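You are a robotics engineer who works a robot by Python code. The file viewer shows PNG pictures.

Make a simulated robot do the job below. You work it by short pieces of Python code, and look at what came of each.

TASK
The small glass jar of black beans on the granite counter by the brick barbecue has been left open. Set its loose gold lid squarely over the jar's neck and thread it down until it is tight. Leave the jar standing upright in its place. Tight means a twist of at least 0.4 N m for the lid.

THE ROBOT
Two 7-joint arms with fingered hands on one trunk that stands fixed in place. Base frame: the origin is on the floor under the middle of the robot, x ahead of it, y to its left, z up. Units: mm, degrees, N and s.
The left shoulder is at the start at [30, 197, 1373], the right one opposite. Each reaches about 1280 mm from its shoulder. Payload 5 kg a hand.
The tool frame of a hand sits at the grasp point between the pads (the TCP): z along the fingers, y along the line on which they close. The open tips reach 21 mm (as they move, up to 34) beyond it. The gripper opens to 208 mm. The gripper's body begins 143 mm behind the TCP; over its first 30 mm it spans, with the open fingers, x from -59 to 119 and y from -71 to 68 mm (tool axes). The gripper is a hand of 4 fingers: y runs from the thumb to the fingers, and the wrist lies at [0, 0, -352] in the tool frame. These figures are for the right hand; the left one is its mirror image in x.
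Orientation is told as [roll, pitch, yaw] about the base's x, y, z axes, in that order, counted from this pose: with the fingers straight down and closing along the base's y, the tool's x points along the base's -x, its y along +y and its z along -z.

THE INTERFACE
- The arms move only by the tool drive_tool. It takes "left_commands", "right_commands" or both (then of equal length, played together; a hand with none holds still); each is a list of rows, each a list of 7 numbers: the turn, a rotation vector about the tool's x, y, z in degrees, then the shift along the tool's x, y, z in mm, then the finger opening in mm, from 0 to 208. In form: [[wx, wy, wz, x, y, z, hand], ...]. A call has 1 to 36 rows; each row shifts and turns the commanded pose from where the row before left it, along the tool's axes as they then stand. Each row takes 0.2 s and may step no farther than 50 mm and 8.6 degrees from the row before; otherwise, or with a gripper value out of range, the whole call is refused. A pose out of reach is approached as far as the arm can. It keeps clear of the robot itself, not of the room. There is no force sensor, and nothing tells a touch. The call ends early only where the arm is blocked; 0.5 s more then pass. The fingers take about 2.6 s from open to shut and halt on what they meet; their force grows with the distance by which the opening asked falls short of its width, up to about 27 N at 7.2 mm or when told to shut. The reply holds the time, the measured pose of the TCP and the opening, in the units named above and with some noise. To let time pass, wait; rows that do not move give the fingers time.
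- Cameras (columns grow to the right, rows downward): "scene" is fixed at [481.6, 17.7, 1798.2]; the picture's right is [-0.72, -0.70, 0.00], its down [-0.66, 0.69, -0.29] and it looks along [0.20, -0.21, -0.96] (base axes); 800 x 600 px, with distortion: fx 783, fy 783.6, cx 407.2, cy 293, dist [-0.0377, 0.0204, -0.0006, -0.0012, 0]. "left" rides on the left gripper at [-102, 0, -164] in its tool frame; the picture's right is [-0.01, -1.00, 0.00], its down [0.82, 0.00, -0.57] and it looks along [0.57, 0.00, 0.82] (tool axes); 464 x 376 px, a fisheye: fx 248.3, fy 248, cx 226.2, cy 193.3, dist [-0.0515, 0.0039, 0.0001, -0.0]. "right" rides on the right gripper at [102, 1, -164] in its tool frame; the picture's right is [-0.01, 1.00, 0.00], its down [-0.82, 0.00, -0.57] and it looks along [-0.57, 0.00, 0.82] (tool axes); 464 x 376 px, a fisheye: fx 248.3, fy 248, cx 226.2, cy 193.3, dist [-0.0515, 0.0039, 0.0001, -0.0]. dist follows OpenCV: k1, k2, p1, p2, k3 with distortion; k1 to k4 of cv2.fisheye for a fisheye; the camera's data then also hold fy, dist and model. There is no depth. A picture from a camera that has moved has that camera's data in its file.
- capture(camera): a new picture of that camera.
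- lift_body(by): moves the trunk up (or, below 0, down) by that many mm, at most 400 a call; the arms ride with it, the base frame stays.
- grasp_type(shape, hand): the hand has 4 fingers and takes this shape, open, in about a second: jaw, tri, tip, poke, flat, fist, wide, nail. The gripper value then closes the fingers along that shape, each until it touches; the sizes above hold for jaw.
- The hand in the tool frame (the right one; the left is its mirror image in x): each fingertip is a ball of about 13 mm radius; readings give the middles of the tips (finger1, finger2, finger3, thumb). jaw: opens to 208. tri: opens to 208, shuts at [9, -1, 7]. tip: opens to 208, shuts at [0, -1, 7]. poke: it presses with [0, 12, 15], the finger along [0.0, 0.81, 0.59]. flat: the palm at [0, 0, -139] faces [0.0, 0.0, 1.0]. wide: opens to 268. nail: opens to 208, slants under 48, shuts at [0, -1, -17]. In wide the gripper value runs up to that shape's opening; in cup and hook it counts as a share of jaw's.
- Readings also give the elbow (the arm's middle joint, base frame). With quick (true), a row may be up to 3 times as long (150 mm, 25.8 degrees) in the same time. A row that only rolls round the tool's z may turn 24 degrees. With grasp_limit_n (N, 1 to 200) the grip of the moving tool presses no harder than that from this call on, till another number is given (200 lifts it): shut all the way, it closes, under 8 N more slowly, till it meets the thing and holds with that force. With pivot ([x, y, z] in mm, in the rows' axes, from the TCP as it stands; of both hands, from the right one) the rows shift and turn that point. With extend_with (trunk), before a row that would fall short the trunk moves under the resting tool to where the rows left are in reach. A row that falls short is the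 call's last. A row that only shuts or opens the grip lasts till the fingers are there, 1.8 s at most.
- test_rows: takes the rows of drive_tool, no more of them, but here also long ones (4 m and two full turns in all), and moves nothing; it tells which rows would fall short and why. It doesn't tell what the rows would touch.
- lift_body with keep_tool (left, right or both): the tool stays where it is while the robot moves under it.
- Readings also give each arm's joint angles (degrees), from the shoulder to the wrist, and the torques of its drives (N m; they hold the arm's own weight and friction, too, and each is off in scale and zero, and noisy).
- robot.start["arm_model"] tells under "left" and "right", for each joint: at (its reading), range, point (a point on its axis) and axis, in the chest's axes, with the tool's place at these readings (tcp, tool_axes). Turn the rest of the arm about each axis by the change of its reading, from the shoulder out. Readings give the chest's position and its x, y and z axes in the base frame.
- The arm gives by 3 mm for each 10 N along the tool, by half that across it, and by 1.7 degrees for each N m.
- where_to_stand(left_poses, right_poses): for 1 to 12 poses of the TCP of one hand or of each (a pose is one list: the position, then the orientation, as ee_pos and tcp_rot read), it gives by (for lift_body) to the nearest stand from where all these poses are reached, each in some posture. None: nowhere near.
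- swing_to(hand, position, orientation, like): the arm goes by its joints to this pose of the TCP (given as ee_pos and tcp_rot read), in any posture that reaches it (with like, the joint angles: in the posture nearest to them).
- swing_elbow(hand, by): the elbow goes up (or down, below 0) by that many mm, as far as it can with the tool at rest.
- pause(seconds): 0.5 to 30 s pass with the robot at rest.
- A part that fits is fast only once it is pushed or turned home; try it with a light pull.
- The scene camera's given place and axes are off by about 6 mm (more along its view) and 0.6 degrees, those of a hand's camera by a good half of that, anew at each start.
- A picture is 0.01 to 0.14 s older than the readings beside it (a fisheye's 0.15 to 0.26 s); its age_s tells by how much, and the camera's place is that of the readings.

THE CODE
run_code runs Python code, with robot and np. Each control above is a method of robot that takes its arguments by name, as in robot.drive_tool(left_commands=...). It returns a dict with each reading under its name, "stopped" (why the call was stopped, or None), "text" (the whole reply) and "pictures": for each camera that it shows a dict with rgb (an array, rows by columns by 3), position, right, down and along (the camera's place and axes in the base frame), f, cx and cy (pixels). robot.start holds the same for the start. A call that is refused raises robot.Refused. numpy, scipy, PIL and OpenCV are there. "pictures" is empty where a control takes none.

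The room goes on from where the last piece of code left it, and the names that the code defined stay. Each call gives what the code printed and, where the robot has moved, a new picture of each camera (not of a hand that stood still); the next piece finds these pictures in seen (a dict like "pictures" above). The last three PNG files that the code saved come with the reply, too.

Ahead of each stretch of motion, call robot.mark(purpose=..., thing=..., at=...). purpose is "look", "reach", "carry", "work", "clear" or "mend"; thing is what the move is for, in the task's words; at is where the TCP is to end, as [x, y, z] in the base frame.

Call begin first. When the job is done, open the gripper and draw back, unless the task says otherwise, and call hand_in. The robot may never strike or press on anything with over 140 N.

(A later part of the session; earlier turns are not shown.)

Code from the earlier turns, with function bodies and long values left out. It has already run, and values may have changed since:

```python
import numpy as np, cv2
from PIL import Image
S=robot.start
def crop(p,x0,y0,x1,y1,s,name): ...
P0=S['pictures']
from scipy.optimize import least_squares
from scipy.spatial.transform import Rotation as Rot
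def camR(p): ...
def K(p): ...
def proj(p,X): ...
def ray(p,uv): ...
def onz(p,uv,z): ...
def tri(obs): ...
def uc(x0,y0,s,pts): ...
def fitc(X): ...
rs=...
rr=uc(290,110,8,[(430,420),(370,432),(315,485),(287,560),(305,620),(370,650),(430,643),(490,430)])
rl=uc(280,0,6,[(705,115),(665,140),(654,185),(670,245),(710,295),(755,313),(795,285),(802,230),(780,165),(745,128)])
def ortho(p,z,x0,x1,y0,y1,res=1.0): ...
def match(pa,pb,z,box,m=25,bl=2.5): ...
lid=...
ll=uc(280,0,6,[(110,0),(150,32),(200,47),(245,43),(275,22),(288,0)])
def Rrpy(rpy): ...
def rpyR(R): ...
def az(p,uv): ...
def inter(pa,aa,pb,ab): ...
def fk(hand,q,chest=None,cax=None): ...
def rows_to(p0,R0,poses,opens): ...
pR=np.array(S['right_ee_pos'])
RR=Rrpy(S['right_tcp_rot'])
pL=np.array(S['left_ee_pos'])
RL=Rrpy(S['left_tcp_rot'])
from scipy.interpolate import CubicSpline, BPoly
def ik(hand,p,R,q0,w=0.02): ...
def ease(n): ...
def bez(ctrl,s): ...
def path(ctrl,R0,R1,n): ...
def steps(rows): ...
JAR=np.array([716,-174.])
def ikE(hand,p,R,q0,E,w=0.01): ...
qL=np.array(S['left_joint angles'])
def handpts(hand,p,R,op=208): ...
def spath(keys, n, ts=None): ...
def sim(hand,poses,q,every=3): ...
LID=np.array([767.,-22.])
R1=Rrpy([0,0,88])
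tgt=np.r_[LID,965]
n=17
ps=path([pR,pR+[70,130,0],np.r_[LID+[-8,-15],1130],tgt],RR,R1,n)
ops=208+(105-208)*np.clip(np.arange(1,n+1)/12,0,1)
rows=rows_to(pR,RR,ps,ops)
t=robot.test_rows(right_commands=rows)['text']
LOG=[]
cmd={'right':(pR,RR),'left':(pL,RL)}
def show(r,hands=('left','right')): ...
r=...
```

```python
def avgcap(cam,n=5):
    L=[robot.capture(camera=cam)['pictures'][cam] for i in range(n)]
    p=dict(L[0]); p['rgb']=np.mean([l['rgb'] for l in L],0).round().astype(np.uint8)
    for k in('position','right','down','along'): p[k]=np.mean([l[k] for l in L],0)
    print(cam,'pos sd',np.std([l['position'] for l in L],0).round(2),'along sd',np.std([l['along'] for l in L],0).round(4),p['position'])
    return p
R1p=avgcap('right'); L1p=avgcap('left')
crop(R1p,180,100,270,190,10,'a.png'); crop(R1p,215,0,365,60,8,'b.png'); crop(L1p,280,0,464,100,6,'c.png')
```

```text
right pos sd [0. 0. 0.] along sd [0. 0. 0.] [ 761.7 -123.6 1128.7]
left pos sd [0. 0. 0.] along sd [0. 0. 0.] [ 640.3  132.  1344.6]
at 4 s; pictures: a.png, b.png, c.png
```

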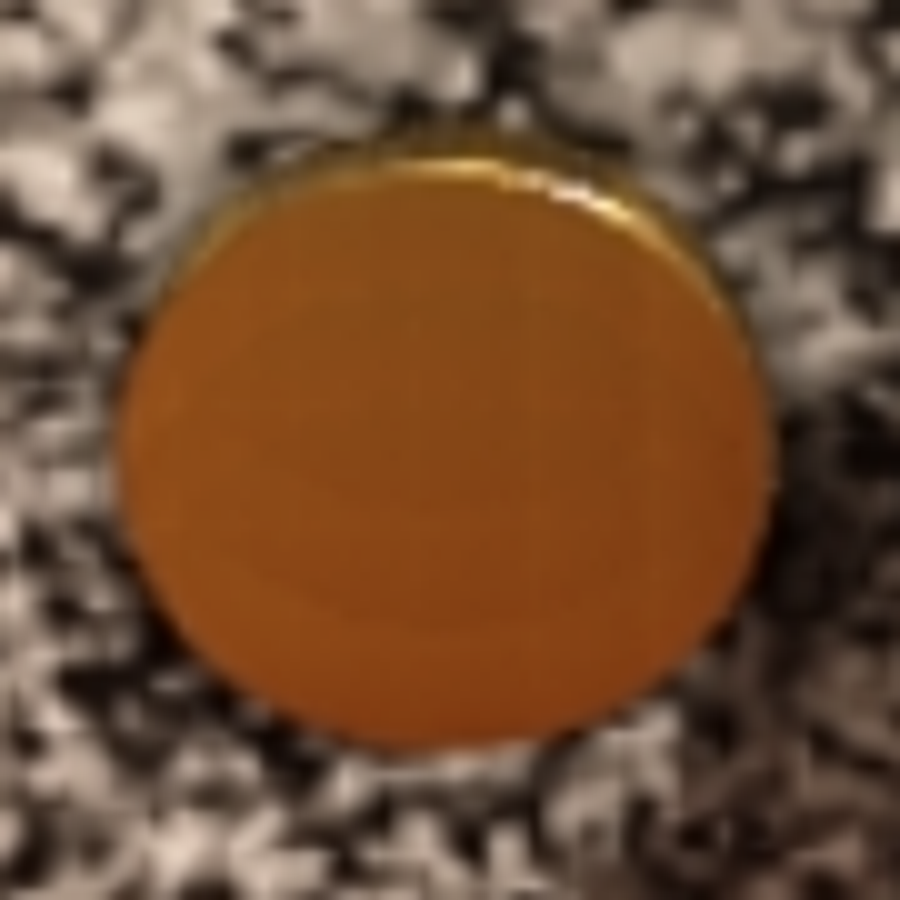

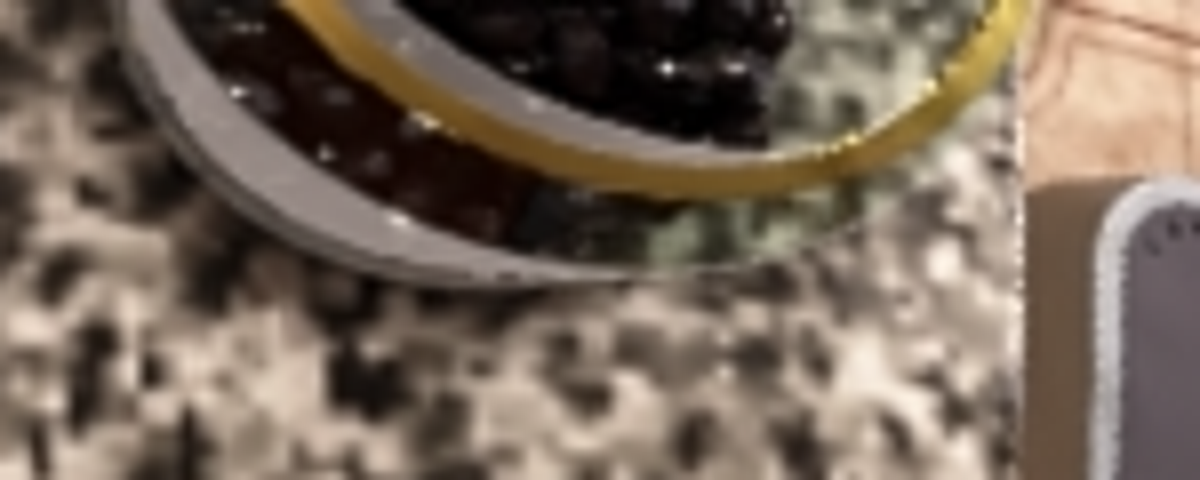

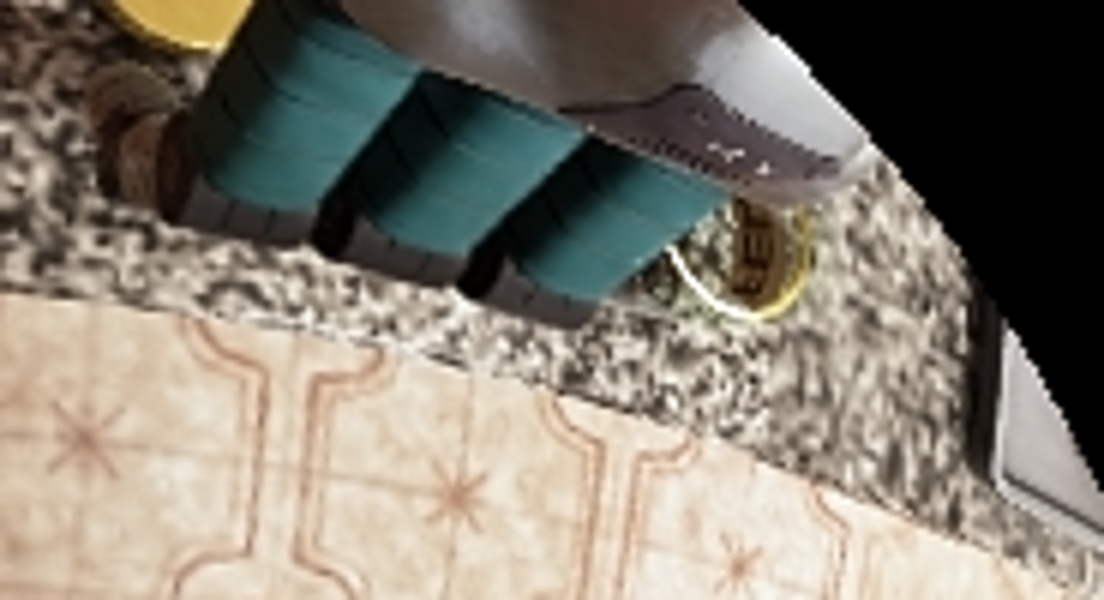

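```python
def adj(p,d):
    # d: camera-frame shift(3, mm) and rotvec(3, deg)
    R=camR(p); q=dict(p); q['position']=p['position']+R.T@d[:3]
    Rn=(R.T@Rot.from_rotvec(d[3:],degrees=True).as_matrix()).T
    q['right'],q['down'],q['along']=Rn; return q
def patches(ref,p,z,box=(640,1000,-380,60),sz=40,st=30,m=14,bl=1.8,thr=0.88,pref=None,pp=None):
    x0,x1,y0,y1=box
    def f(i):
        g=cv2.cvtColor(i,cv2.COLOR_RGB2GRAY).astype(np.float32); return cv2.GaussianBlur(g,(0,0),bl)-cv2.GaussianBlur(g,(0,0),7)
    A=f(ortho(ref,z,x0-m,x1+m,y0-m,y1+m)); Bo=ortho(p,z,x0,x1,y0,y1); B=f(Bo); out=[]
    for i in range(0,B.shape[0]-sz+1,st):
        for j in range(0,B.shape[1]-sz+1,st):
            t=B[i:i+sz,j:j+sz]
            if t.std()<4 or (Bo[i:i+sz,j:j+sz].max(2)==0).mean()>0.02: continue
            r=cv2.matchTemplate(A[i:i+sz+2*m,j:j+sz+2*m],t,cv2.TM_CCOEFF_NORMED); _,mx,_,l=cv2.minMaxLoc(r)
            if mx<thr or min(l)==0 or max(l)==2*m: continue
            a,b=l[1],l[0]
            da=0.5*(r[a-1,b]-r[a+1,b])/(r[a-1,b]-2*r[a,b]+r[a+1,b]); db=0.5*(r[a,b-1]-r[a,b+1])/(r[a,b-1]-2*r[a,b]+r[a,b+1])
            Xb=np.array([x1-(i+(sz-1)/2),y1-(j+(sz-1)/2),z]); Xa=Xb-np.array([a+da-m,b+db-m,0])
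            out.append((proj(ref,Xa)[0],proj(p,Xb)[0]))
    return np.array(out)
SC=P0['scene']
views={'R0':('right',P0['right']),'L0':('left',P0['left']),'R1':('right',R1p)}
M={k:patches(SC,p,882,m=18,bl=2.2 if k!='R1' else 1.5,thr=0.9) for k,(c,p) in views.items()}
print({k:len(v) for k,v in M.items()})
lid1=uc(180,100,10,[(113,450),(128,550),(190,655),(290,722),(400,750),(520,740),(630,695),(725,610),(772,500),(765,390),(135,340)])
circ={'rim':[('S',rs),('R0',rr),('L0',rl),('R1',uc(215,0,8,[(300,5),(370,65),(470,130),(600,170),(730,182),(850,160),(950,95),(1015,10)]))],
      'lid':[('S',lid),('L0',ll),('R1',lid1)]}
def BA(use=('rim','lid'),x0=None):
    ks=list(views)
    def unpack(x):
        C={'S':adj(SC,x[:6])}; mt={'right':x[6:12],'left':x[12:18]}
        for i,k in enumerate(ks): C[k]=adj(views[k][1],mt[views[k][0]]+x[27+6*i:33+6*i])
        return C,mt,x[18],{'rim':x[19:23],'lid':x[23:27]}
    def f(x):
        C,mt,z,cs=unpack(x); res=[x[:6]/[4,4,8,.45,.45,.45],x[6:12]/[2.2,2.2,3,.25,.25,.25],x[12:18]/[2.2,2.2,3,.25,.25,.25],x[27:]/np.tile([.7,.7,.7,.12,.12,.12],len(ks))]
        for k in ks:
            if len(M[k]): res.append(((onz(C['S'],M[k][:,0],z)-onz(C[k],M[k][:,1],z))[:,:2]/0.6).ravel())
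        for nm in use:
            for k,uv in circ[nm]:
                c=cs[nm]; res.append((np.linalg.norm(onz(C[k],uv,c[2])[:,:2]-c[:2],axis=1)-c[3])/0.7)
        return np.concatenate(res)
    x=np.zeros(27+6*len(ks)); x[18]=882; x[19:27]=[716,-174,974,32,767,-22,893,34.5]
    r=least_squares(f,x,loss='soft_l1',f_scale=2.0); sd=np.sqrt(np.diag(np.linalg.pinv(r.jac.T@r.jac)))
    print('scene',r.x[:6].round(2),'\nright',r.x[6:12].round(2),sd[6:12].round(2),'\nleft',r.x[12:18].round(2),sd[12:18].round(2),'\nz',r.x[18].round(1),sd[18].round(1),'rim',r.x[19:23].round(1),sd[19:23].round(1),'lid',r.x[23:27].round(1),sd[23:27].round(1),'rms',np.sqrt(np.mean(r.fun**2)).round(2))
    print(r.x[27:].reshape(-1,6).round(2))
    return unpack(r.x)
C,MT,ZC,CS=BA()
M={k:patches(C['S'],C[k],ZC,m=6,bl=2.2 if k!='R1' else 1.5,thr=0.9) for k in views}; print({k:len(v) for k,v in M.items()})
C,MT,ZC,CS=BA()
def circle(c,z,r,n=90):
    a=np.linspace(0,2*np.pi,n); return np.c_[c[0]+r*np.cos(a),c[1]+r*np.sin(a),np.full(n,z)]
def overlay(p,curves,x0,y0,x1,y1,s,name,gam=1.0):
    rgb=(255*(p['rgb']/255.)**gam).astype(np.uint8)
    im=np.array(Image.fromarray(rgb).crop((x0,y0,x1,y1)).resize(((x1-x0)*s,(y1-y0)*s),Image.BICUBIC))
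    cols=[(0,255,0),(0,255,255),(255,0,255),(255,0,0),(80,80,255),(255,255,255)]
    for i,X in enumerate(curves):
        for u in (proj(p,X)-[x0,y0]+.5)*s-.5: cv2.circle(im,(int(round(u[0])),int(round(u[1]))),1,cols[i%6],-1)
    Image.fromarray(im).save(name)
l=CS['lid']; j=CS['rim']
overlay(C['R1'],[circle(l,l[2],l[3]),circle(l,ZC,l[3])],180,100,270,190,10,'a.png',0.7)
overlay(C['S'],[circle(l,l[2],l[3]),circle(l,ZC,l[3]),circle(j,j[2],j[3]),circle(j,ZC+4,38),circle(j,j[2]-20,38)],220,200,440,380,5,'b.png',0.8)
overlay(C['R0'],[circle(j,j[2],j[3]),circle(j,ZC+4,38),circle(j,j[2]-20,38)],290,110,410,220,8,'c.png',0.8)
```

```text
{'R0': 56, 'L0': 19, 'R1': 57}
scene [-3.52 -5.92 11.   -0.12 -0.14 -0.06] 
right [ 1.06 -2.33 -0.45 -0.37 -0.07 -0.24] [1.47 1.57 1.93 0.12 0.14 0.16] 
left [-1.55  0.66 -2.01  0.28  0.13  0.16] [1.55 1.66 2.2  0.19 0.16 0.18] 
z 882.5 2.9 rim [ 718.7 -174.3  975.1   32. ] [1.3 1.2 2.6 0.2] lid [768.7 -21.5 896.3  33.7] [1.6 1.2 2.9 0.2] rms 0.39
[[-0.   -0.15  0.08 -0.03 -0.1  -0.09]
 [-0.15  0.07 -0.1   0.06  0.03  0.03]
 [ 0.1  -0.06 -0.1  -0.04  0.08  0.04]]
{'R0': 57, 'L0': 24, 'R1': 58}
scene [-3.36 -5.96 10.74 -0.12 -0.14 -0.08] 
right [ 1.01 -2.37 -0.49 -0.38 -0.06 -0.24] [1.45 1.57 1.93 0.11 0.14 0.16] 
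left [-1.33  0.35 -2.46  0.21  0.12  0.13] [1.52 1.6  2.2  0.18 0.16 0.17] 
z 882.4 2.9 rim [ 718.7 -174.4  975.    32. ] [1.3 1.2 2.6 0.2] lid [768.7 -21.5 896.2  33.7] [1.5 1.2 2.8 0.2] rms 0.38
[[-0.01 -0.18  0.07 -0.04 -0.11 -0.09]
 [-0.13  0.04 -0.12  0.05  0.03  0.03]
 [ 0.11 -0.03 -0.09 -0.03  0.09  0.04]]
at 4 s; pictures: a.png, b.png, c.png
```

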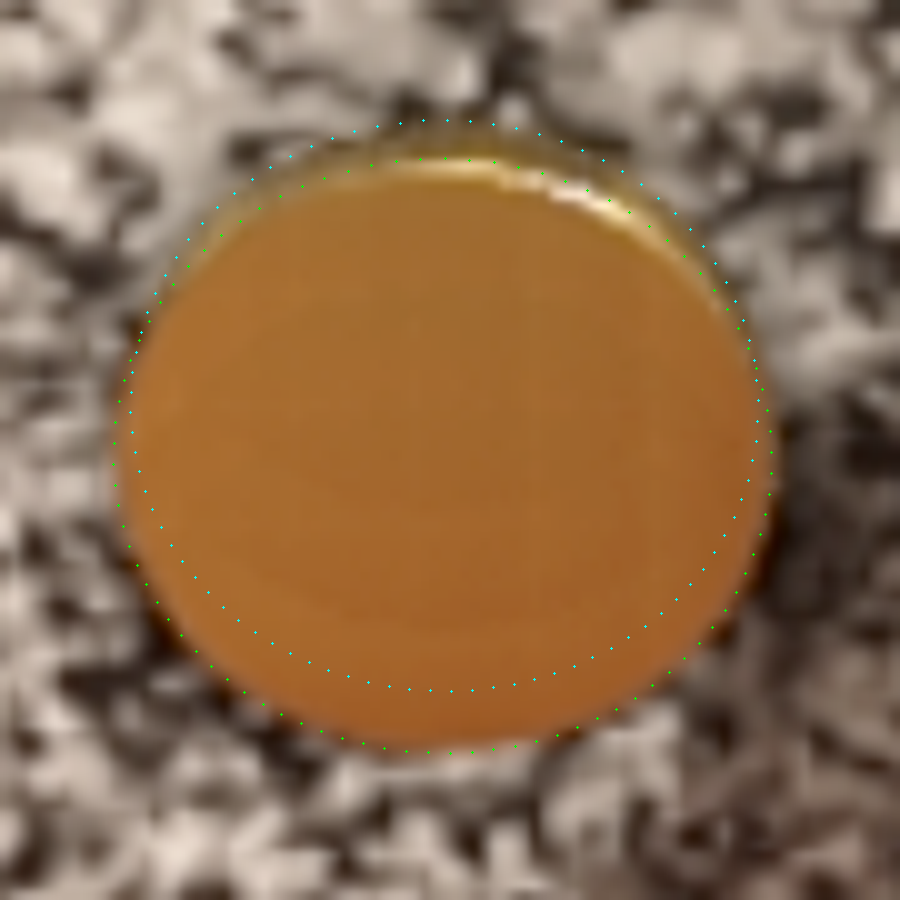

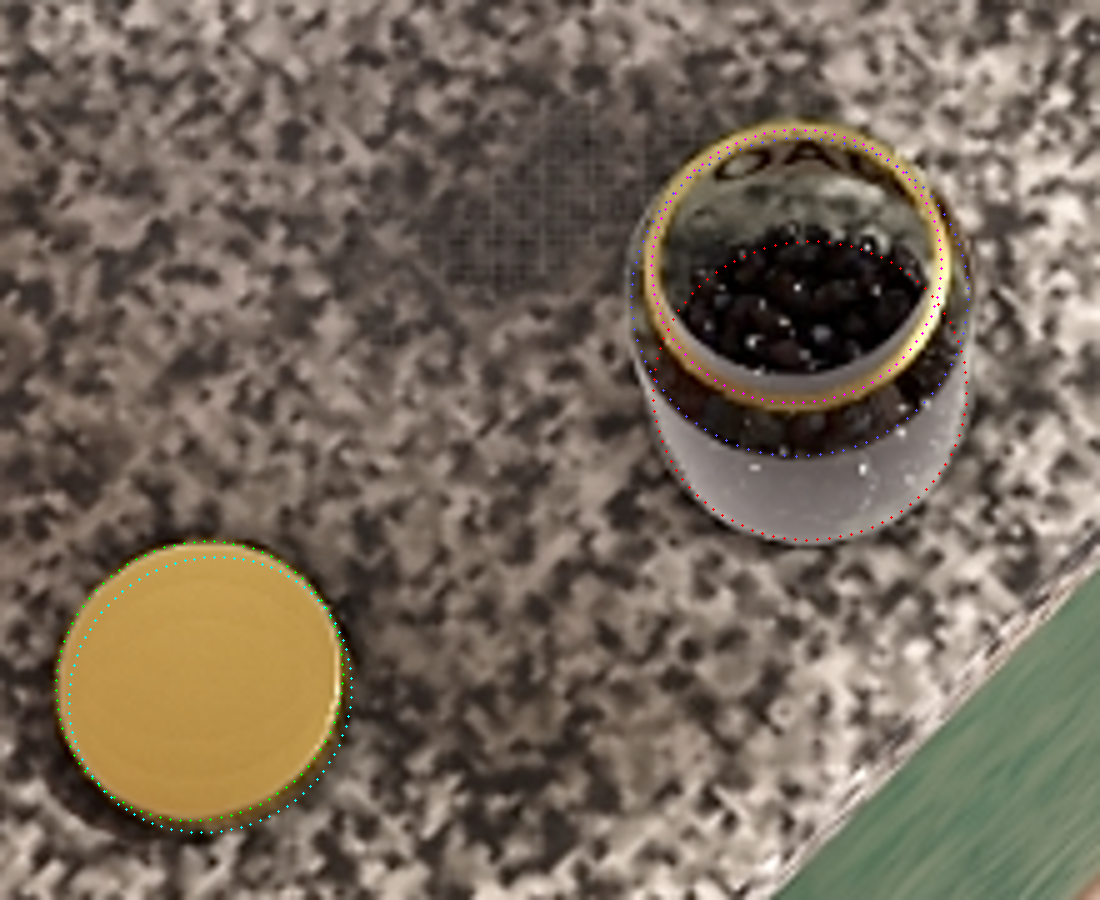

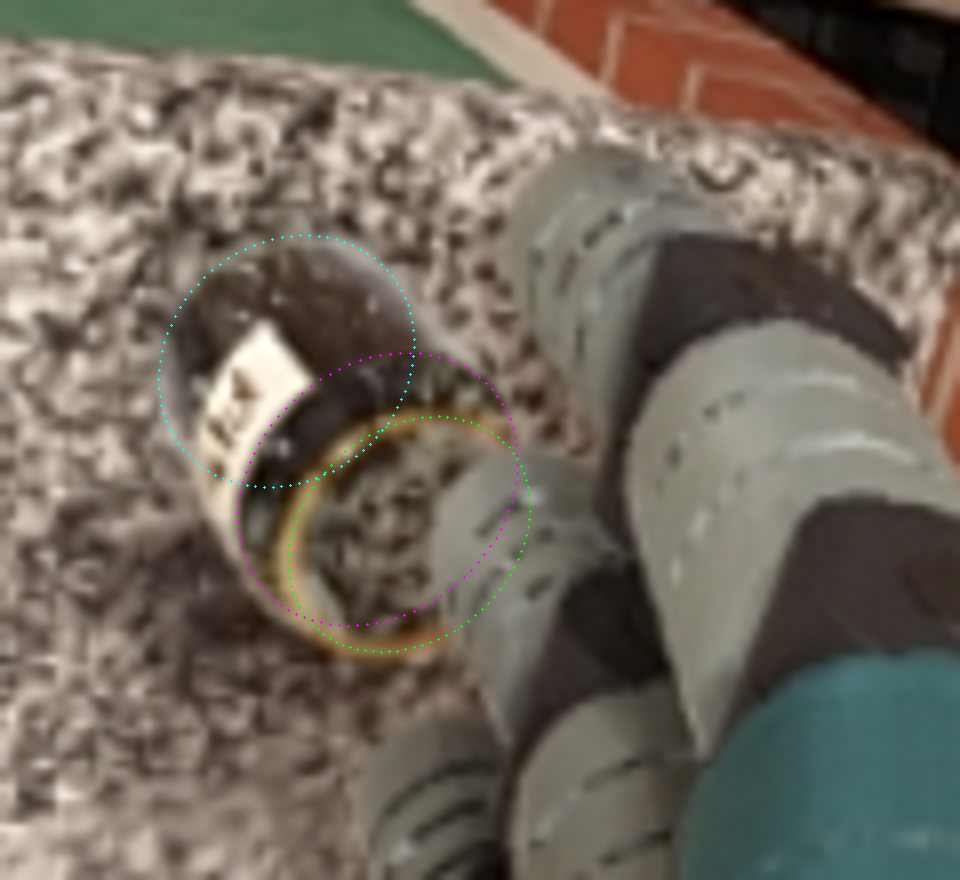

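```python
cur=dict(r)
def pose(h,r=None):
    r=cur if r is None else r
    return np.array(r[h+'_ee_pos']),Rrpy(r[h+'_tcp_rot'])
def drive(**kw):
    global cur
    r=robot.drive_tool(**kw); LOG.append(r); cur=r
    show(r,[h for h in('left','right') if h+'_commands' in kw]); return r
p,R=pose('right'); tgt=np.array([767.3,-21.5,907.]); n=5
ps=path([p,np.r_[tgt[:2],935],tgt],R,Rrpy([0,0,88]),n)
rows=rows_to(p,R,ps,np.linspace(100,86,n)); print(steps(rows))
robot.mark(purpose='reach',thing='gold lid',at=[767,-21.5,903])
r=drive(right_commands=rows)
R2p=robot.capture(camera='right')['pictures']['right']
views['R2']=('right',R2p); M['R2']=patches(C['S'],adj(R2p,MT['right']),ZC,m=6,bl=1.5,thr=0.9); print(len(M['R2']))
C,MT,ZC,CS=BA()
def tipballs(h,r,cam):
    p,R=pose(h,r); out=[]
    for t in r[h+'_fingertips']:
        c=p+R@np.array(t); d=c-cam['position']; d/=np.linalg.norm(d); u=np.cross(d,[0,0,1.]); u/=np.linalg.norm(u); v=np.cross(d,u)
        a=np.linspace(0,2*np.pi,40); out.append(c+13*(np.outer(np.cos(a),u)+np.outer(np.sin(a),v)))
    return np.vstack(out)
l=CS['lid']
overlay(C['R2'],[circle(l,l[2],l[3]),circle(l,ZC,l[3]),tipballs('right',r,C['R2'])],130,110,340,240,6,'a.png',0.7)
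```

```text
(np.float64(0.1), np.float64(15.4))
t 5.9 stopped None
right [768.0, -22.0, 906.7] [0.1, 0.2, 87.9] open 81.8 tips [[36.8, 54.9, 7.7], [0.0, 55.1, 7.8], [-37.3, 55.0, 7.7], [0.0, -53.8, 5.3]]
   q [-3.5, 64.7, 10.3, 79.8, -41.9, 47.3, -137.7] tau [-28.18, -39.01, 13.1, -8.67, 0.13, 0.19, -0.08] elbow [477.4, -219.1, 1542.1]
47
scene [-2.87 -6.14  8.97 -0.15 -0.19 -0.06] 
right [ 0.36 -2.8  -0.45 -0.37 -0.03 -0.21] [1.31 1.56 1.94 0.1  0.13 0.15] 
left [-2.31  0.31 -2.72  0.22  0.09  0.11] [1.51 1.59 2.21 0.17 0.16 0.17] 
z 880.5 2.7 rim [ 719.2 -174.3  973.5   32.1] [1.2 1.1 2.5 0.2] lid [769.4 -20.8 894.4  33.8] [1.4 1.2 2.7 0.2] rms 0.36
[[-0.07 -0.23  0.11 -0.05 -0.13 -0.11]
 [-0.21  0.03 -0.14  0.05  0.02  0.03]
 [-0.04  0.08  0.71 -0.07  0.08  0.01]
 [ 0.14 -0.09 -0.92  0.05  0.03  0.05]]
at 6 s; pictures: scene, right, a.png
```

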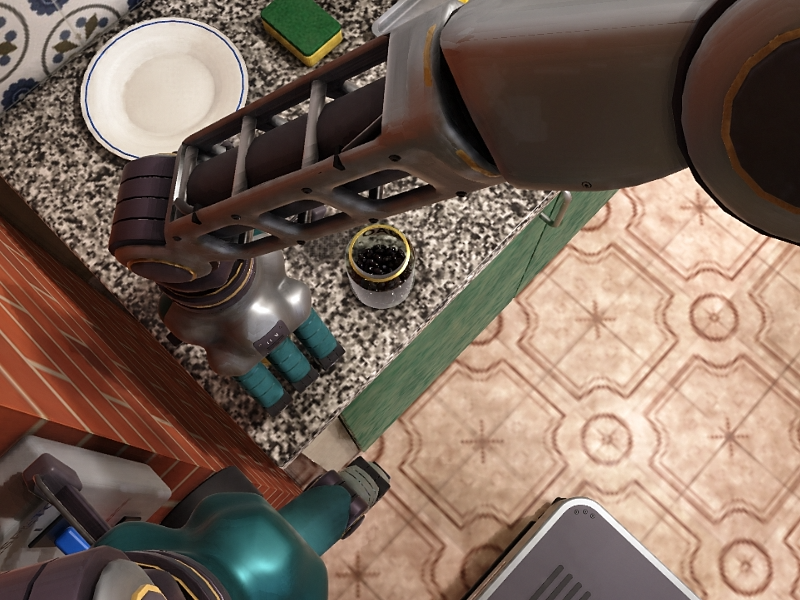

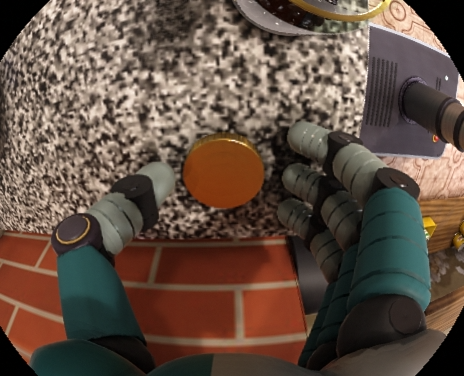

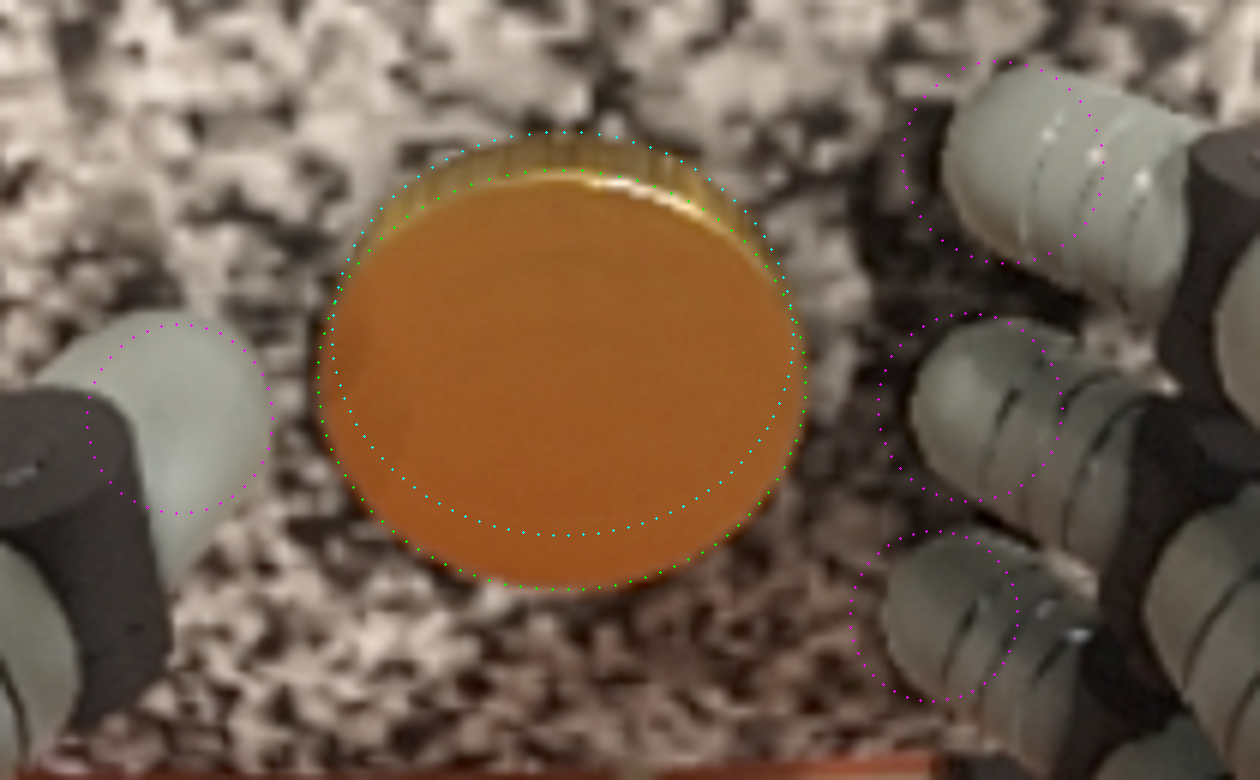

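```python
c=robot.capture(camera='right'); print(c['text'])
R2b=c['pictures']['right']; print(R2b['position'],R2p['position'],R2b['age_s'],R2p['age_s'])
cam=dict(C['R2']); cam['rgb']=R2b['rgb']
overlay(cam,[circle(l,l[2],l[3]),circle(l,ZC,l[3]),tipballs('right',r,C['R2'])],130,110,340,240,6,'a.png',0.7)
overlay(C['R1'],[tipballs('right',LOG[0],C['R1'])],110,110,360,240,5,'b.png',0.7)
overlay(C['R0'],[tipballs('right',S,C['R0'])],50,110,410,240,4,'c.png',0.7)
```

```text
taken
[ 763.5 -123.  1071.1] [ 763.5 -123.  1071.1] 0.241 0.241
at 6 s; pictures: a.png, b.png, c.png
```

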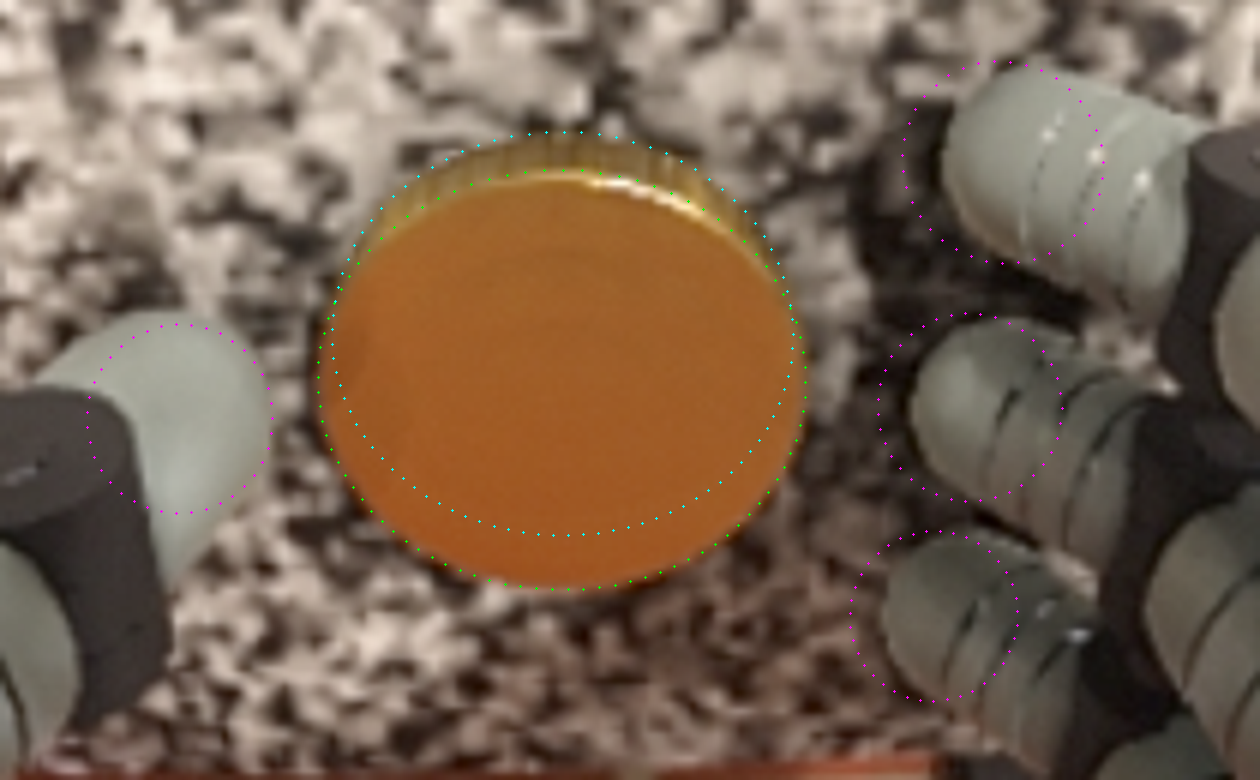

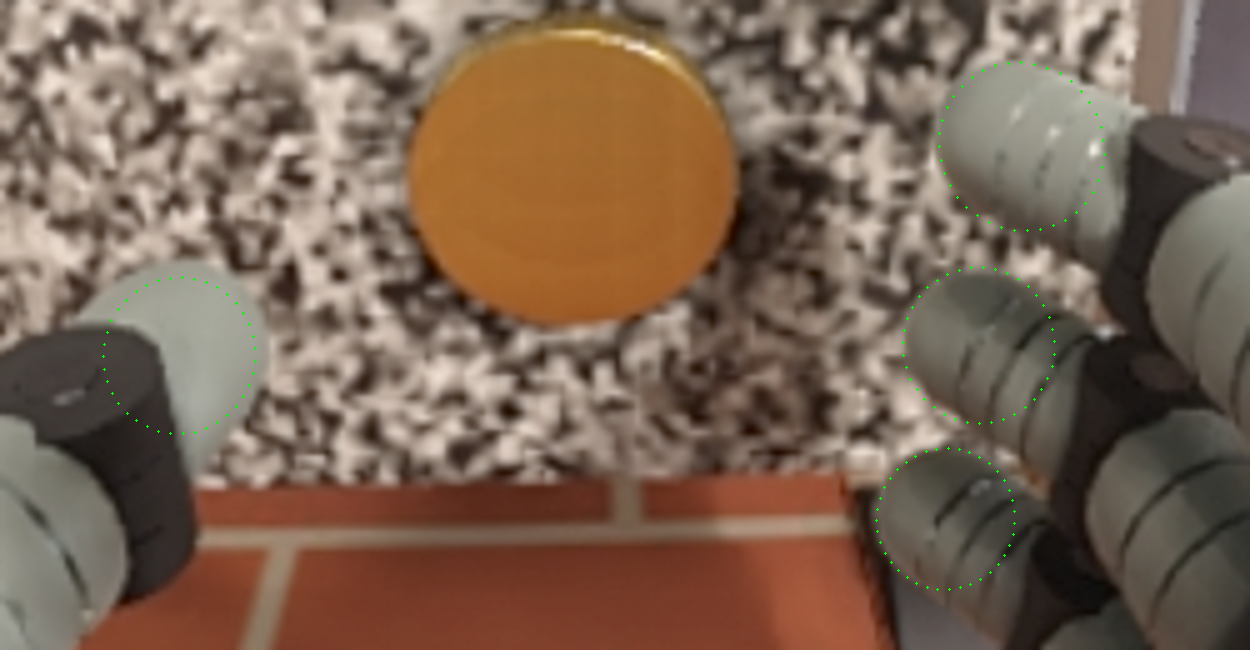

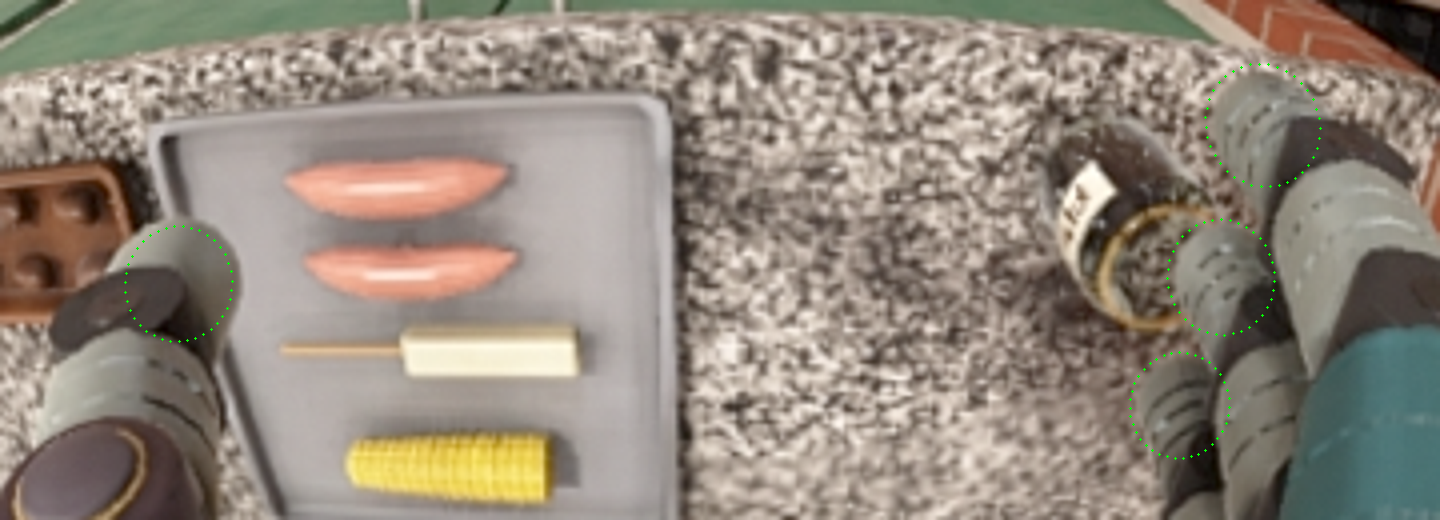

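```python
p,R=pose('right'); tgt=np.array([768.0,-21.0,900.5])
rows=rows_to(p,R,[((p+tgt)/2,R),(tgt,R)],[86,86])
r=drive(right_commands=rows)
R3p=robot.capture(camera='right')['pictures']['right']
def reg(p,cam,box=(640,1000,-380,60),bl=1.5,m=8,verbose=True,**kw):
    # register a hand picture to the granite map
    q=adj(p,MT[cam])
    for it in range(2):
        mm=patches(C['S'],q,ZC,box=box,m=m if it==0 else 4,bl=bl,**kw); X=onz(C['S'],mm[:,0],ZC)
        f=lambda d: np.r_[((proj(adj(p,MT[cam]+d),X)-mm[:,1])/0.4).ravel(),d/[1.5,1.5,1.5,.3,.3,.3]]
        s=least_squares(f,np.zeros(6),loss='soft_l1'); q=adj(p,MT[cam]+s.x)
    if verbose: print('reg',cam,len(mm),s.x.round(2),'rms',np.sqrt(np.mean(s.fun**2)).round(2),'pos',q['position'].round(1))
    return q
c3=reg(R3p,'right'); print(C['R2']['position'])
overlay(c3,[circle(l,l[2],l[3]),circle(l,ZC,l[3]),tipballs('right',r,c3)],130,110,340,240,6,'a.png',0.7)
```

```text
t 6.7 stopped None
right [768.1, -21.0, 903.1] [0.3, 0.2, 87.9] open 85.5 tips [[36.5, 56.1, 7.9], [-0.3, 55.4, 7.2], [-36.5, 56.1, 7.7], [-0.3, -58.2, 4.3]]
   q [-3.3, 65.2, 10.4, 79.3, -41.8, 47.4, -137.9] tau [-25.9, -38.07, 14.56, -6.84, 0.04, 0.06, 0.0] elbow [479.4, -221.8, 1536.5]
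reg right 45 [ 0.96 -0.87 -0.42  0.05 -0.2  -0.  ] rms 0.23 pos [ 763.3 -126.2 1065.4]
[ 762.86647164 -126.1331598  1070.58736228]
at 7 s; pictures: scene, right, a.png
```

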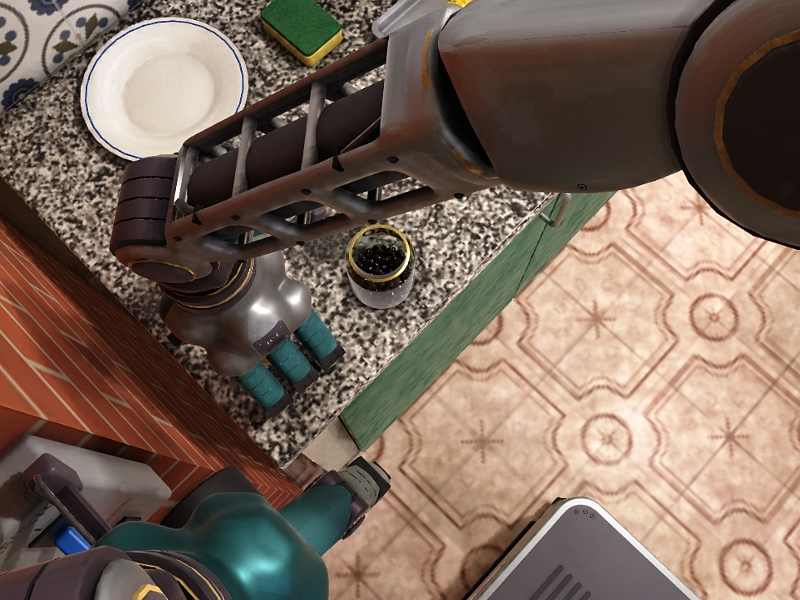

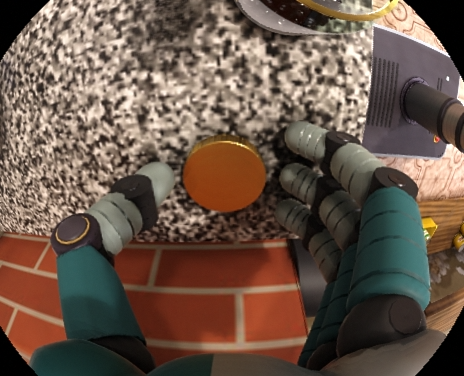

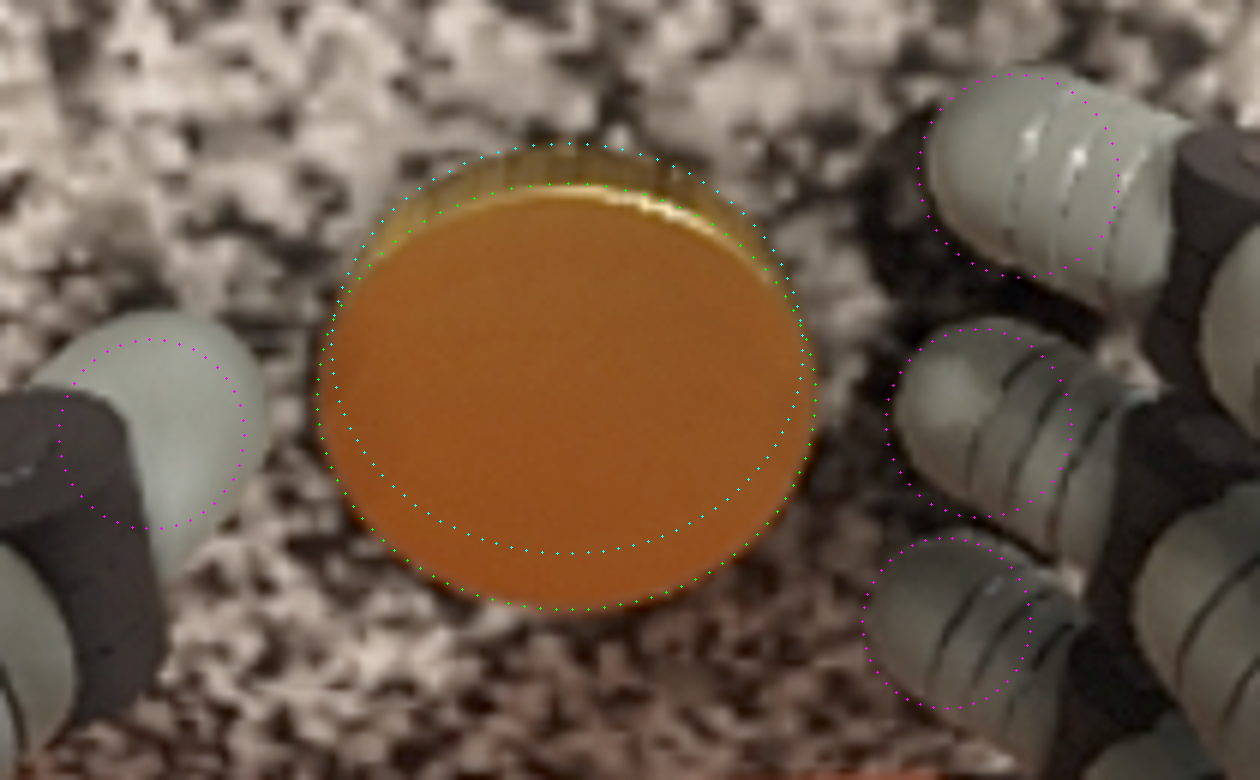

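```python
r=drive(right_commands=[[0,0,0,0,0,0,0],[0,0,0,0,0,0,0]])
R4p=robot.capture(camera='right')['pictures']['right']
c4=reg(R4p,'right')
overlay(c4,[circle(l,l[2],l[3]),circle(l,ZC,l[3]),tipballs('right',r,c4)],130,110,340,240,6,'a.png',0.7)
```

```text
t 7.9 stopped None
right [767.0, -21.3, 903.6] [0.2, 0.1, 87.9] open 63.2 tips [[36.6, 42.0, 7.6], [-0.4, 45.4, 8.5], [-36.6, 43.7, 7.3], [0.1, -47.4, 6.2]]
   q [-3.3, 65.2, 10.4, 79.3, -41.8, 47.3, -137.9] tau [-24.58, -37.85, 12.64, -8.14, -0.06, 0.35, -0.11] elbow [480.5, -220.3, 1537.8]
reg right 45 [-0.15 -1.08  0.72  0.01 -0.13 -0.01] rms 0.22 pos [ 763.4 -125.6 1065.4]
at 8 s; pictures: scene, right, a.png
```

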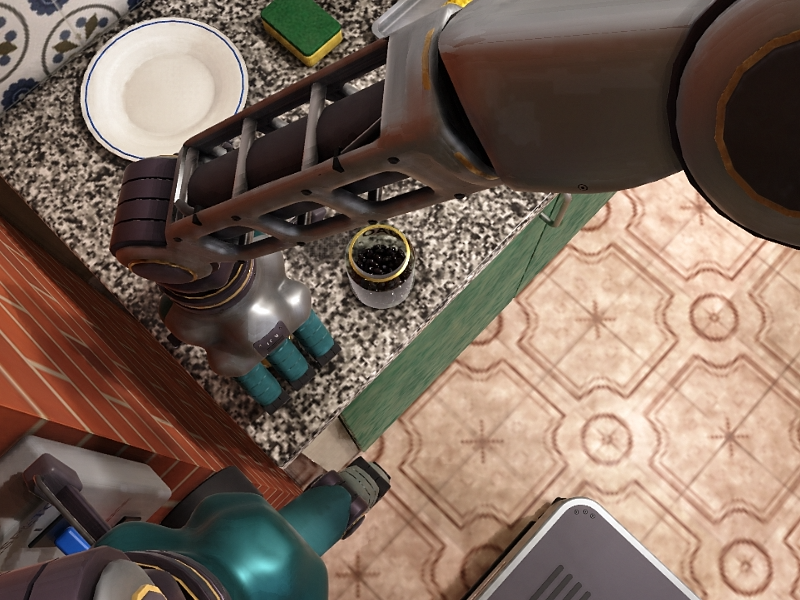

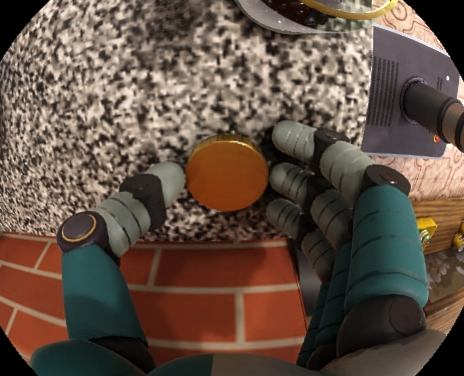

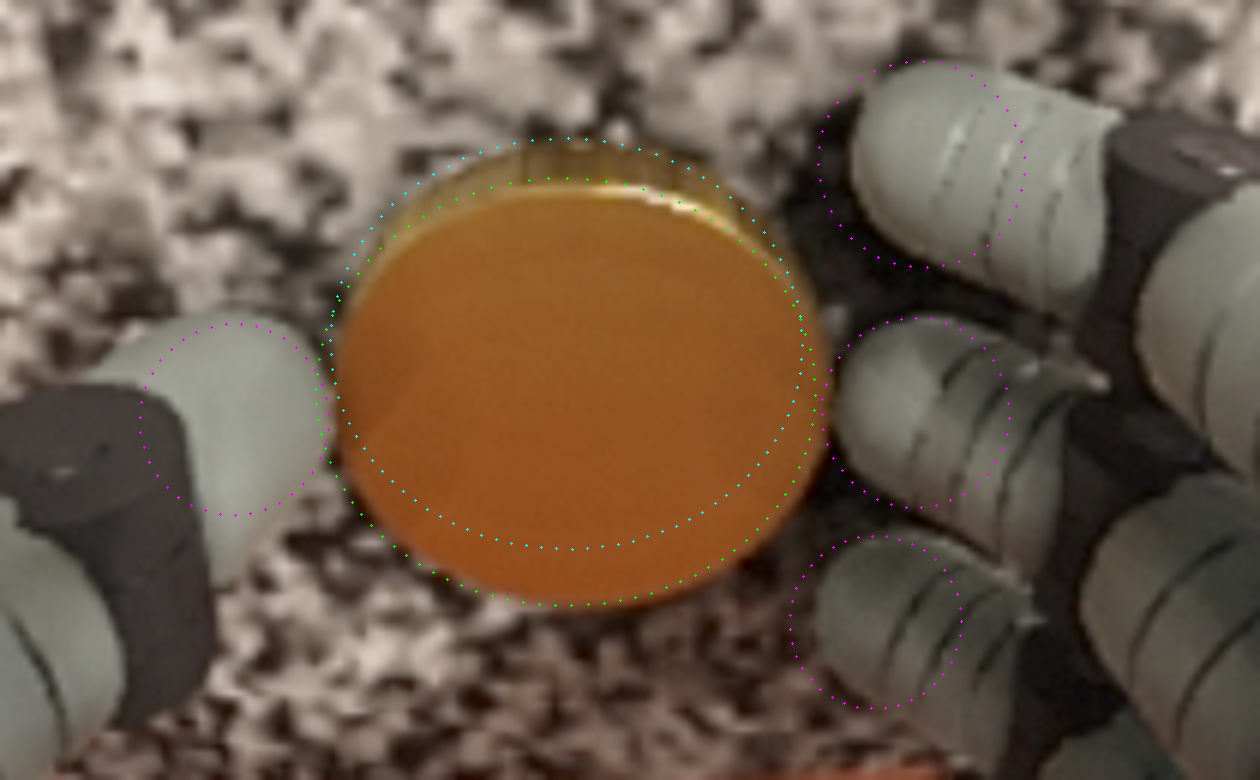

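```python
r=robot.pause(seconds=0.6); cur=r; LOG.append(r); show(r,['right'])
R4p=robot.capture(camera='right')['pictures']['right']
c4=reg(R4p,'right')
overlay(c4,[circle(l,l[2],l[3]),circle(l,ZC,l[3]),tipballs('right',r,c4)],130,110,340,240,6,'a.png',0.7)
```

```text
t 8.5 stopped None
right [766.8, -21.3, 903.4] [0.2, 0.1, 87.8] open 58.4 tips [[37.9, 34.1, 8.0], [0.0, 44.9, 7.7], [-37.2, 34.9, 7.5], [0.1, -47.4, 6.2]]
   q [-3.3, 65.2, 10.3, 79.4, -41.9, 47.1, -137.8] tau [-24.41, -36.22, 12.67, -8.03, -0.08, 0.3, -0.25] elbow [480.5, -220.3, 1537.8]
reg right 44 [-0.54 -1.    0.65  0.01 -0.16 -0.04] rms 0.22 pos [ 763.2 -125.6 1065.3]
at 9 s; pictures: scene, right, a.png
```

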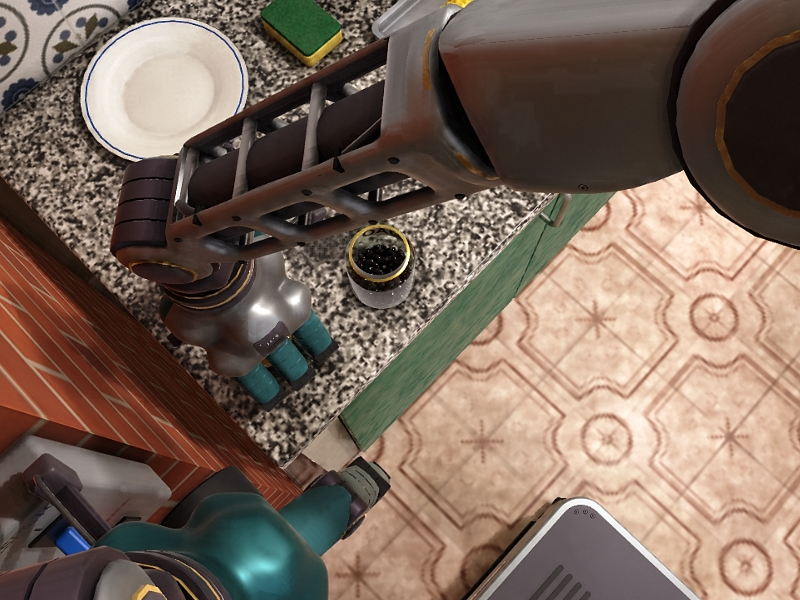

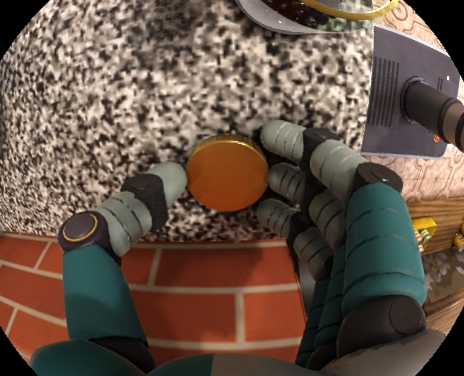

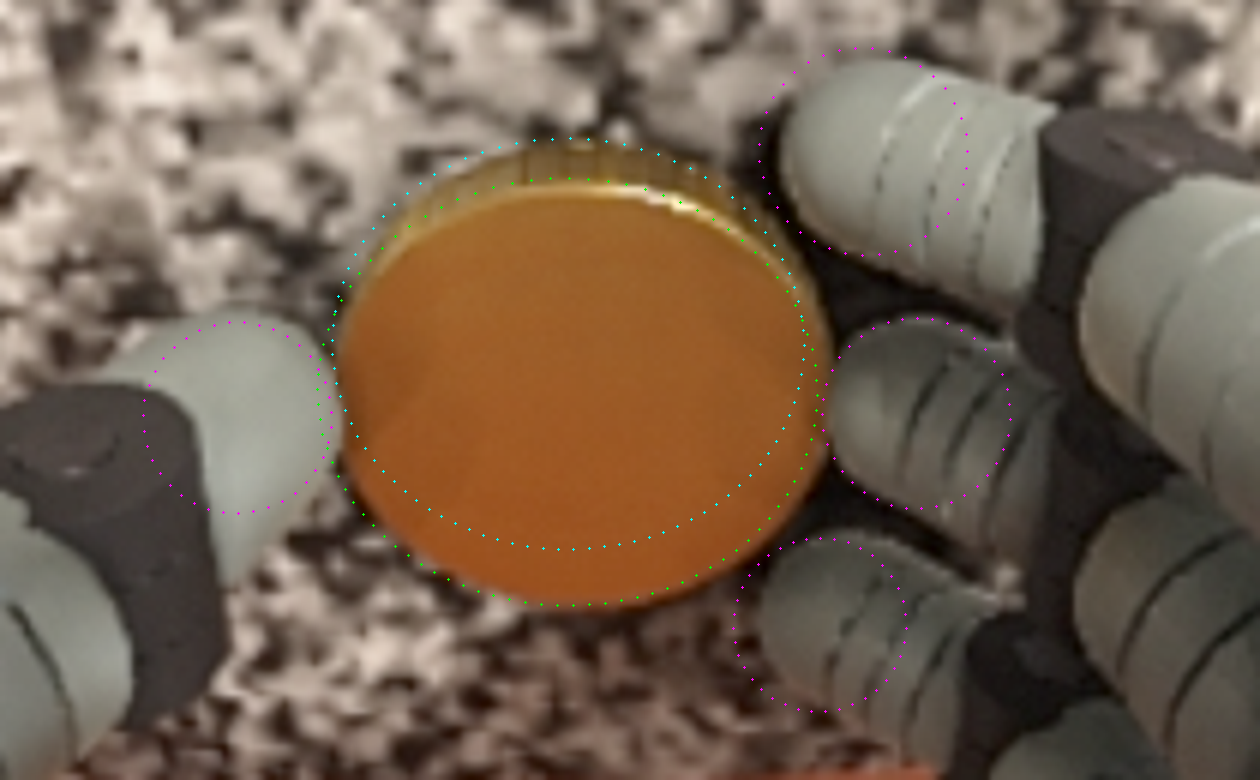

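```python
r=robot.pause(seconds=0.9); cur=r; LOG.append(r); show(r,['right'])
R4p=robot.capture(camera='right')['pictures']['right']; r4=r
c4=reg(R4p,'right')
overlay(c4,[circle(l,l[2],l[3]),circle(l,ZC,l[3]),tipballs('right',r,c4)],130,110,340,240,6,'a.png',0.7)
```

```text
t 9.4 stopped None
right [766.6, -20.3, 903.8] [0.3, 0.1, 87.8] open 53.1 tips [[36.8, 23.0, 9.7], [0.0, 44.9, 7.7], [-36.3, 27.6, 7.7], [-0.2, -48.9, 5.4]]
   q [-3.3, 65.2, 10.4, 79.4, -41.8, 47.3, -137.8] tau [-25.83, -36.75, 11.93, -7.11, -0.14, 0.11, -0.16] elbow [480.5, -220.3, 1537.8]
reg right 44 [-0.39 -0.85  0.76 -0.01 -0.13 -0.1 ] rms 0.21 pos [ 763.3 -125.6 1065.3]
at 9 s; pictures: scene, right, a.png
```

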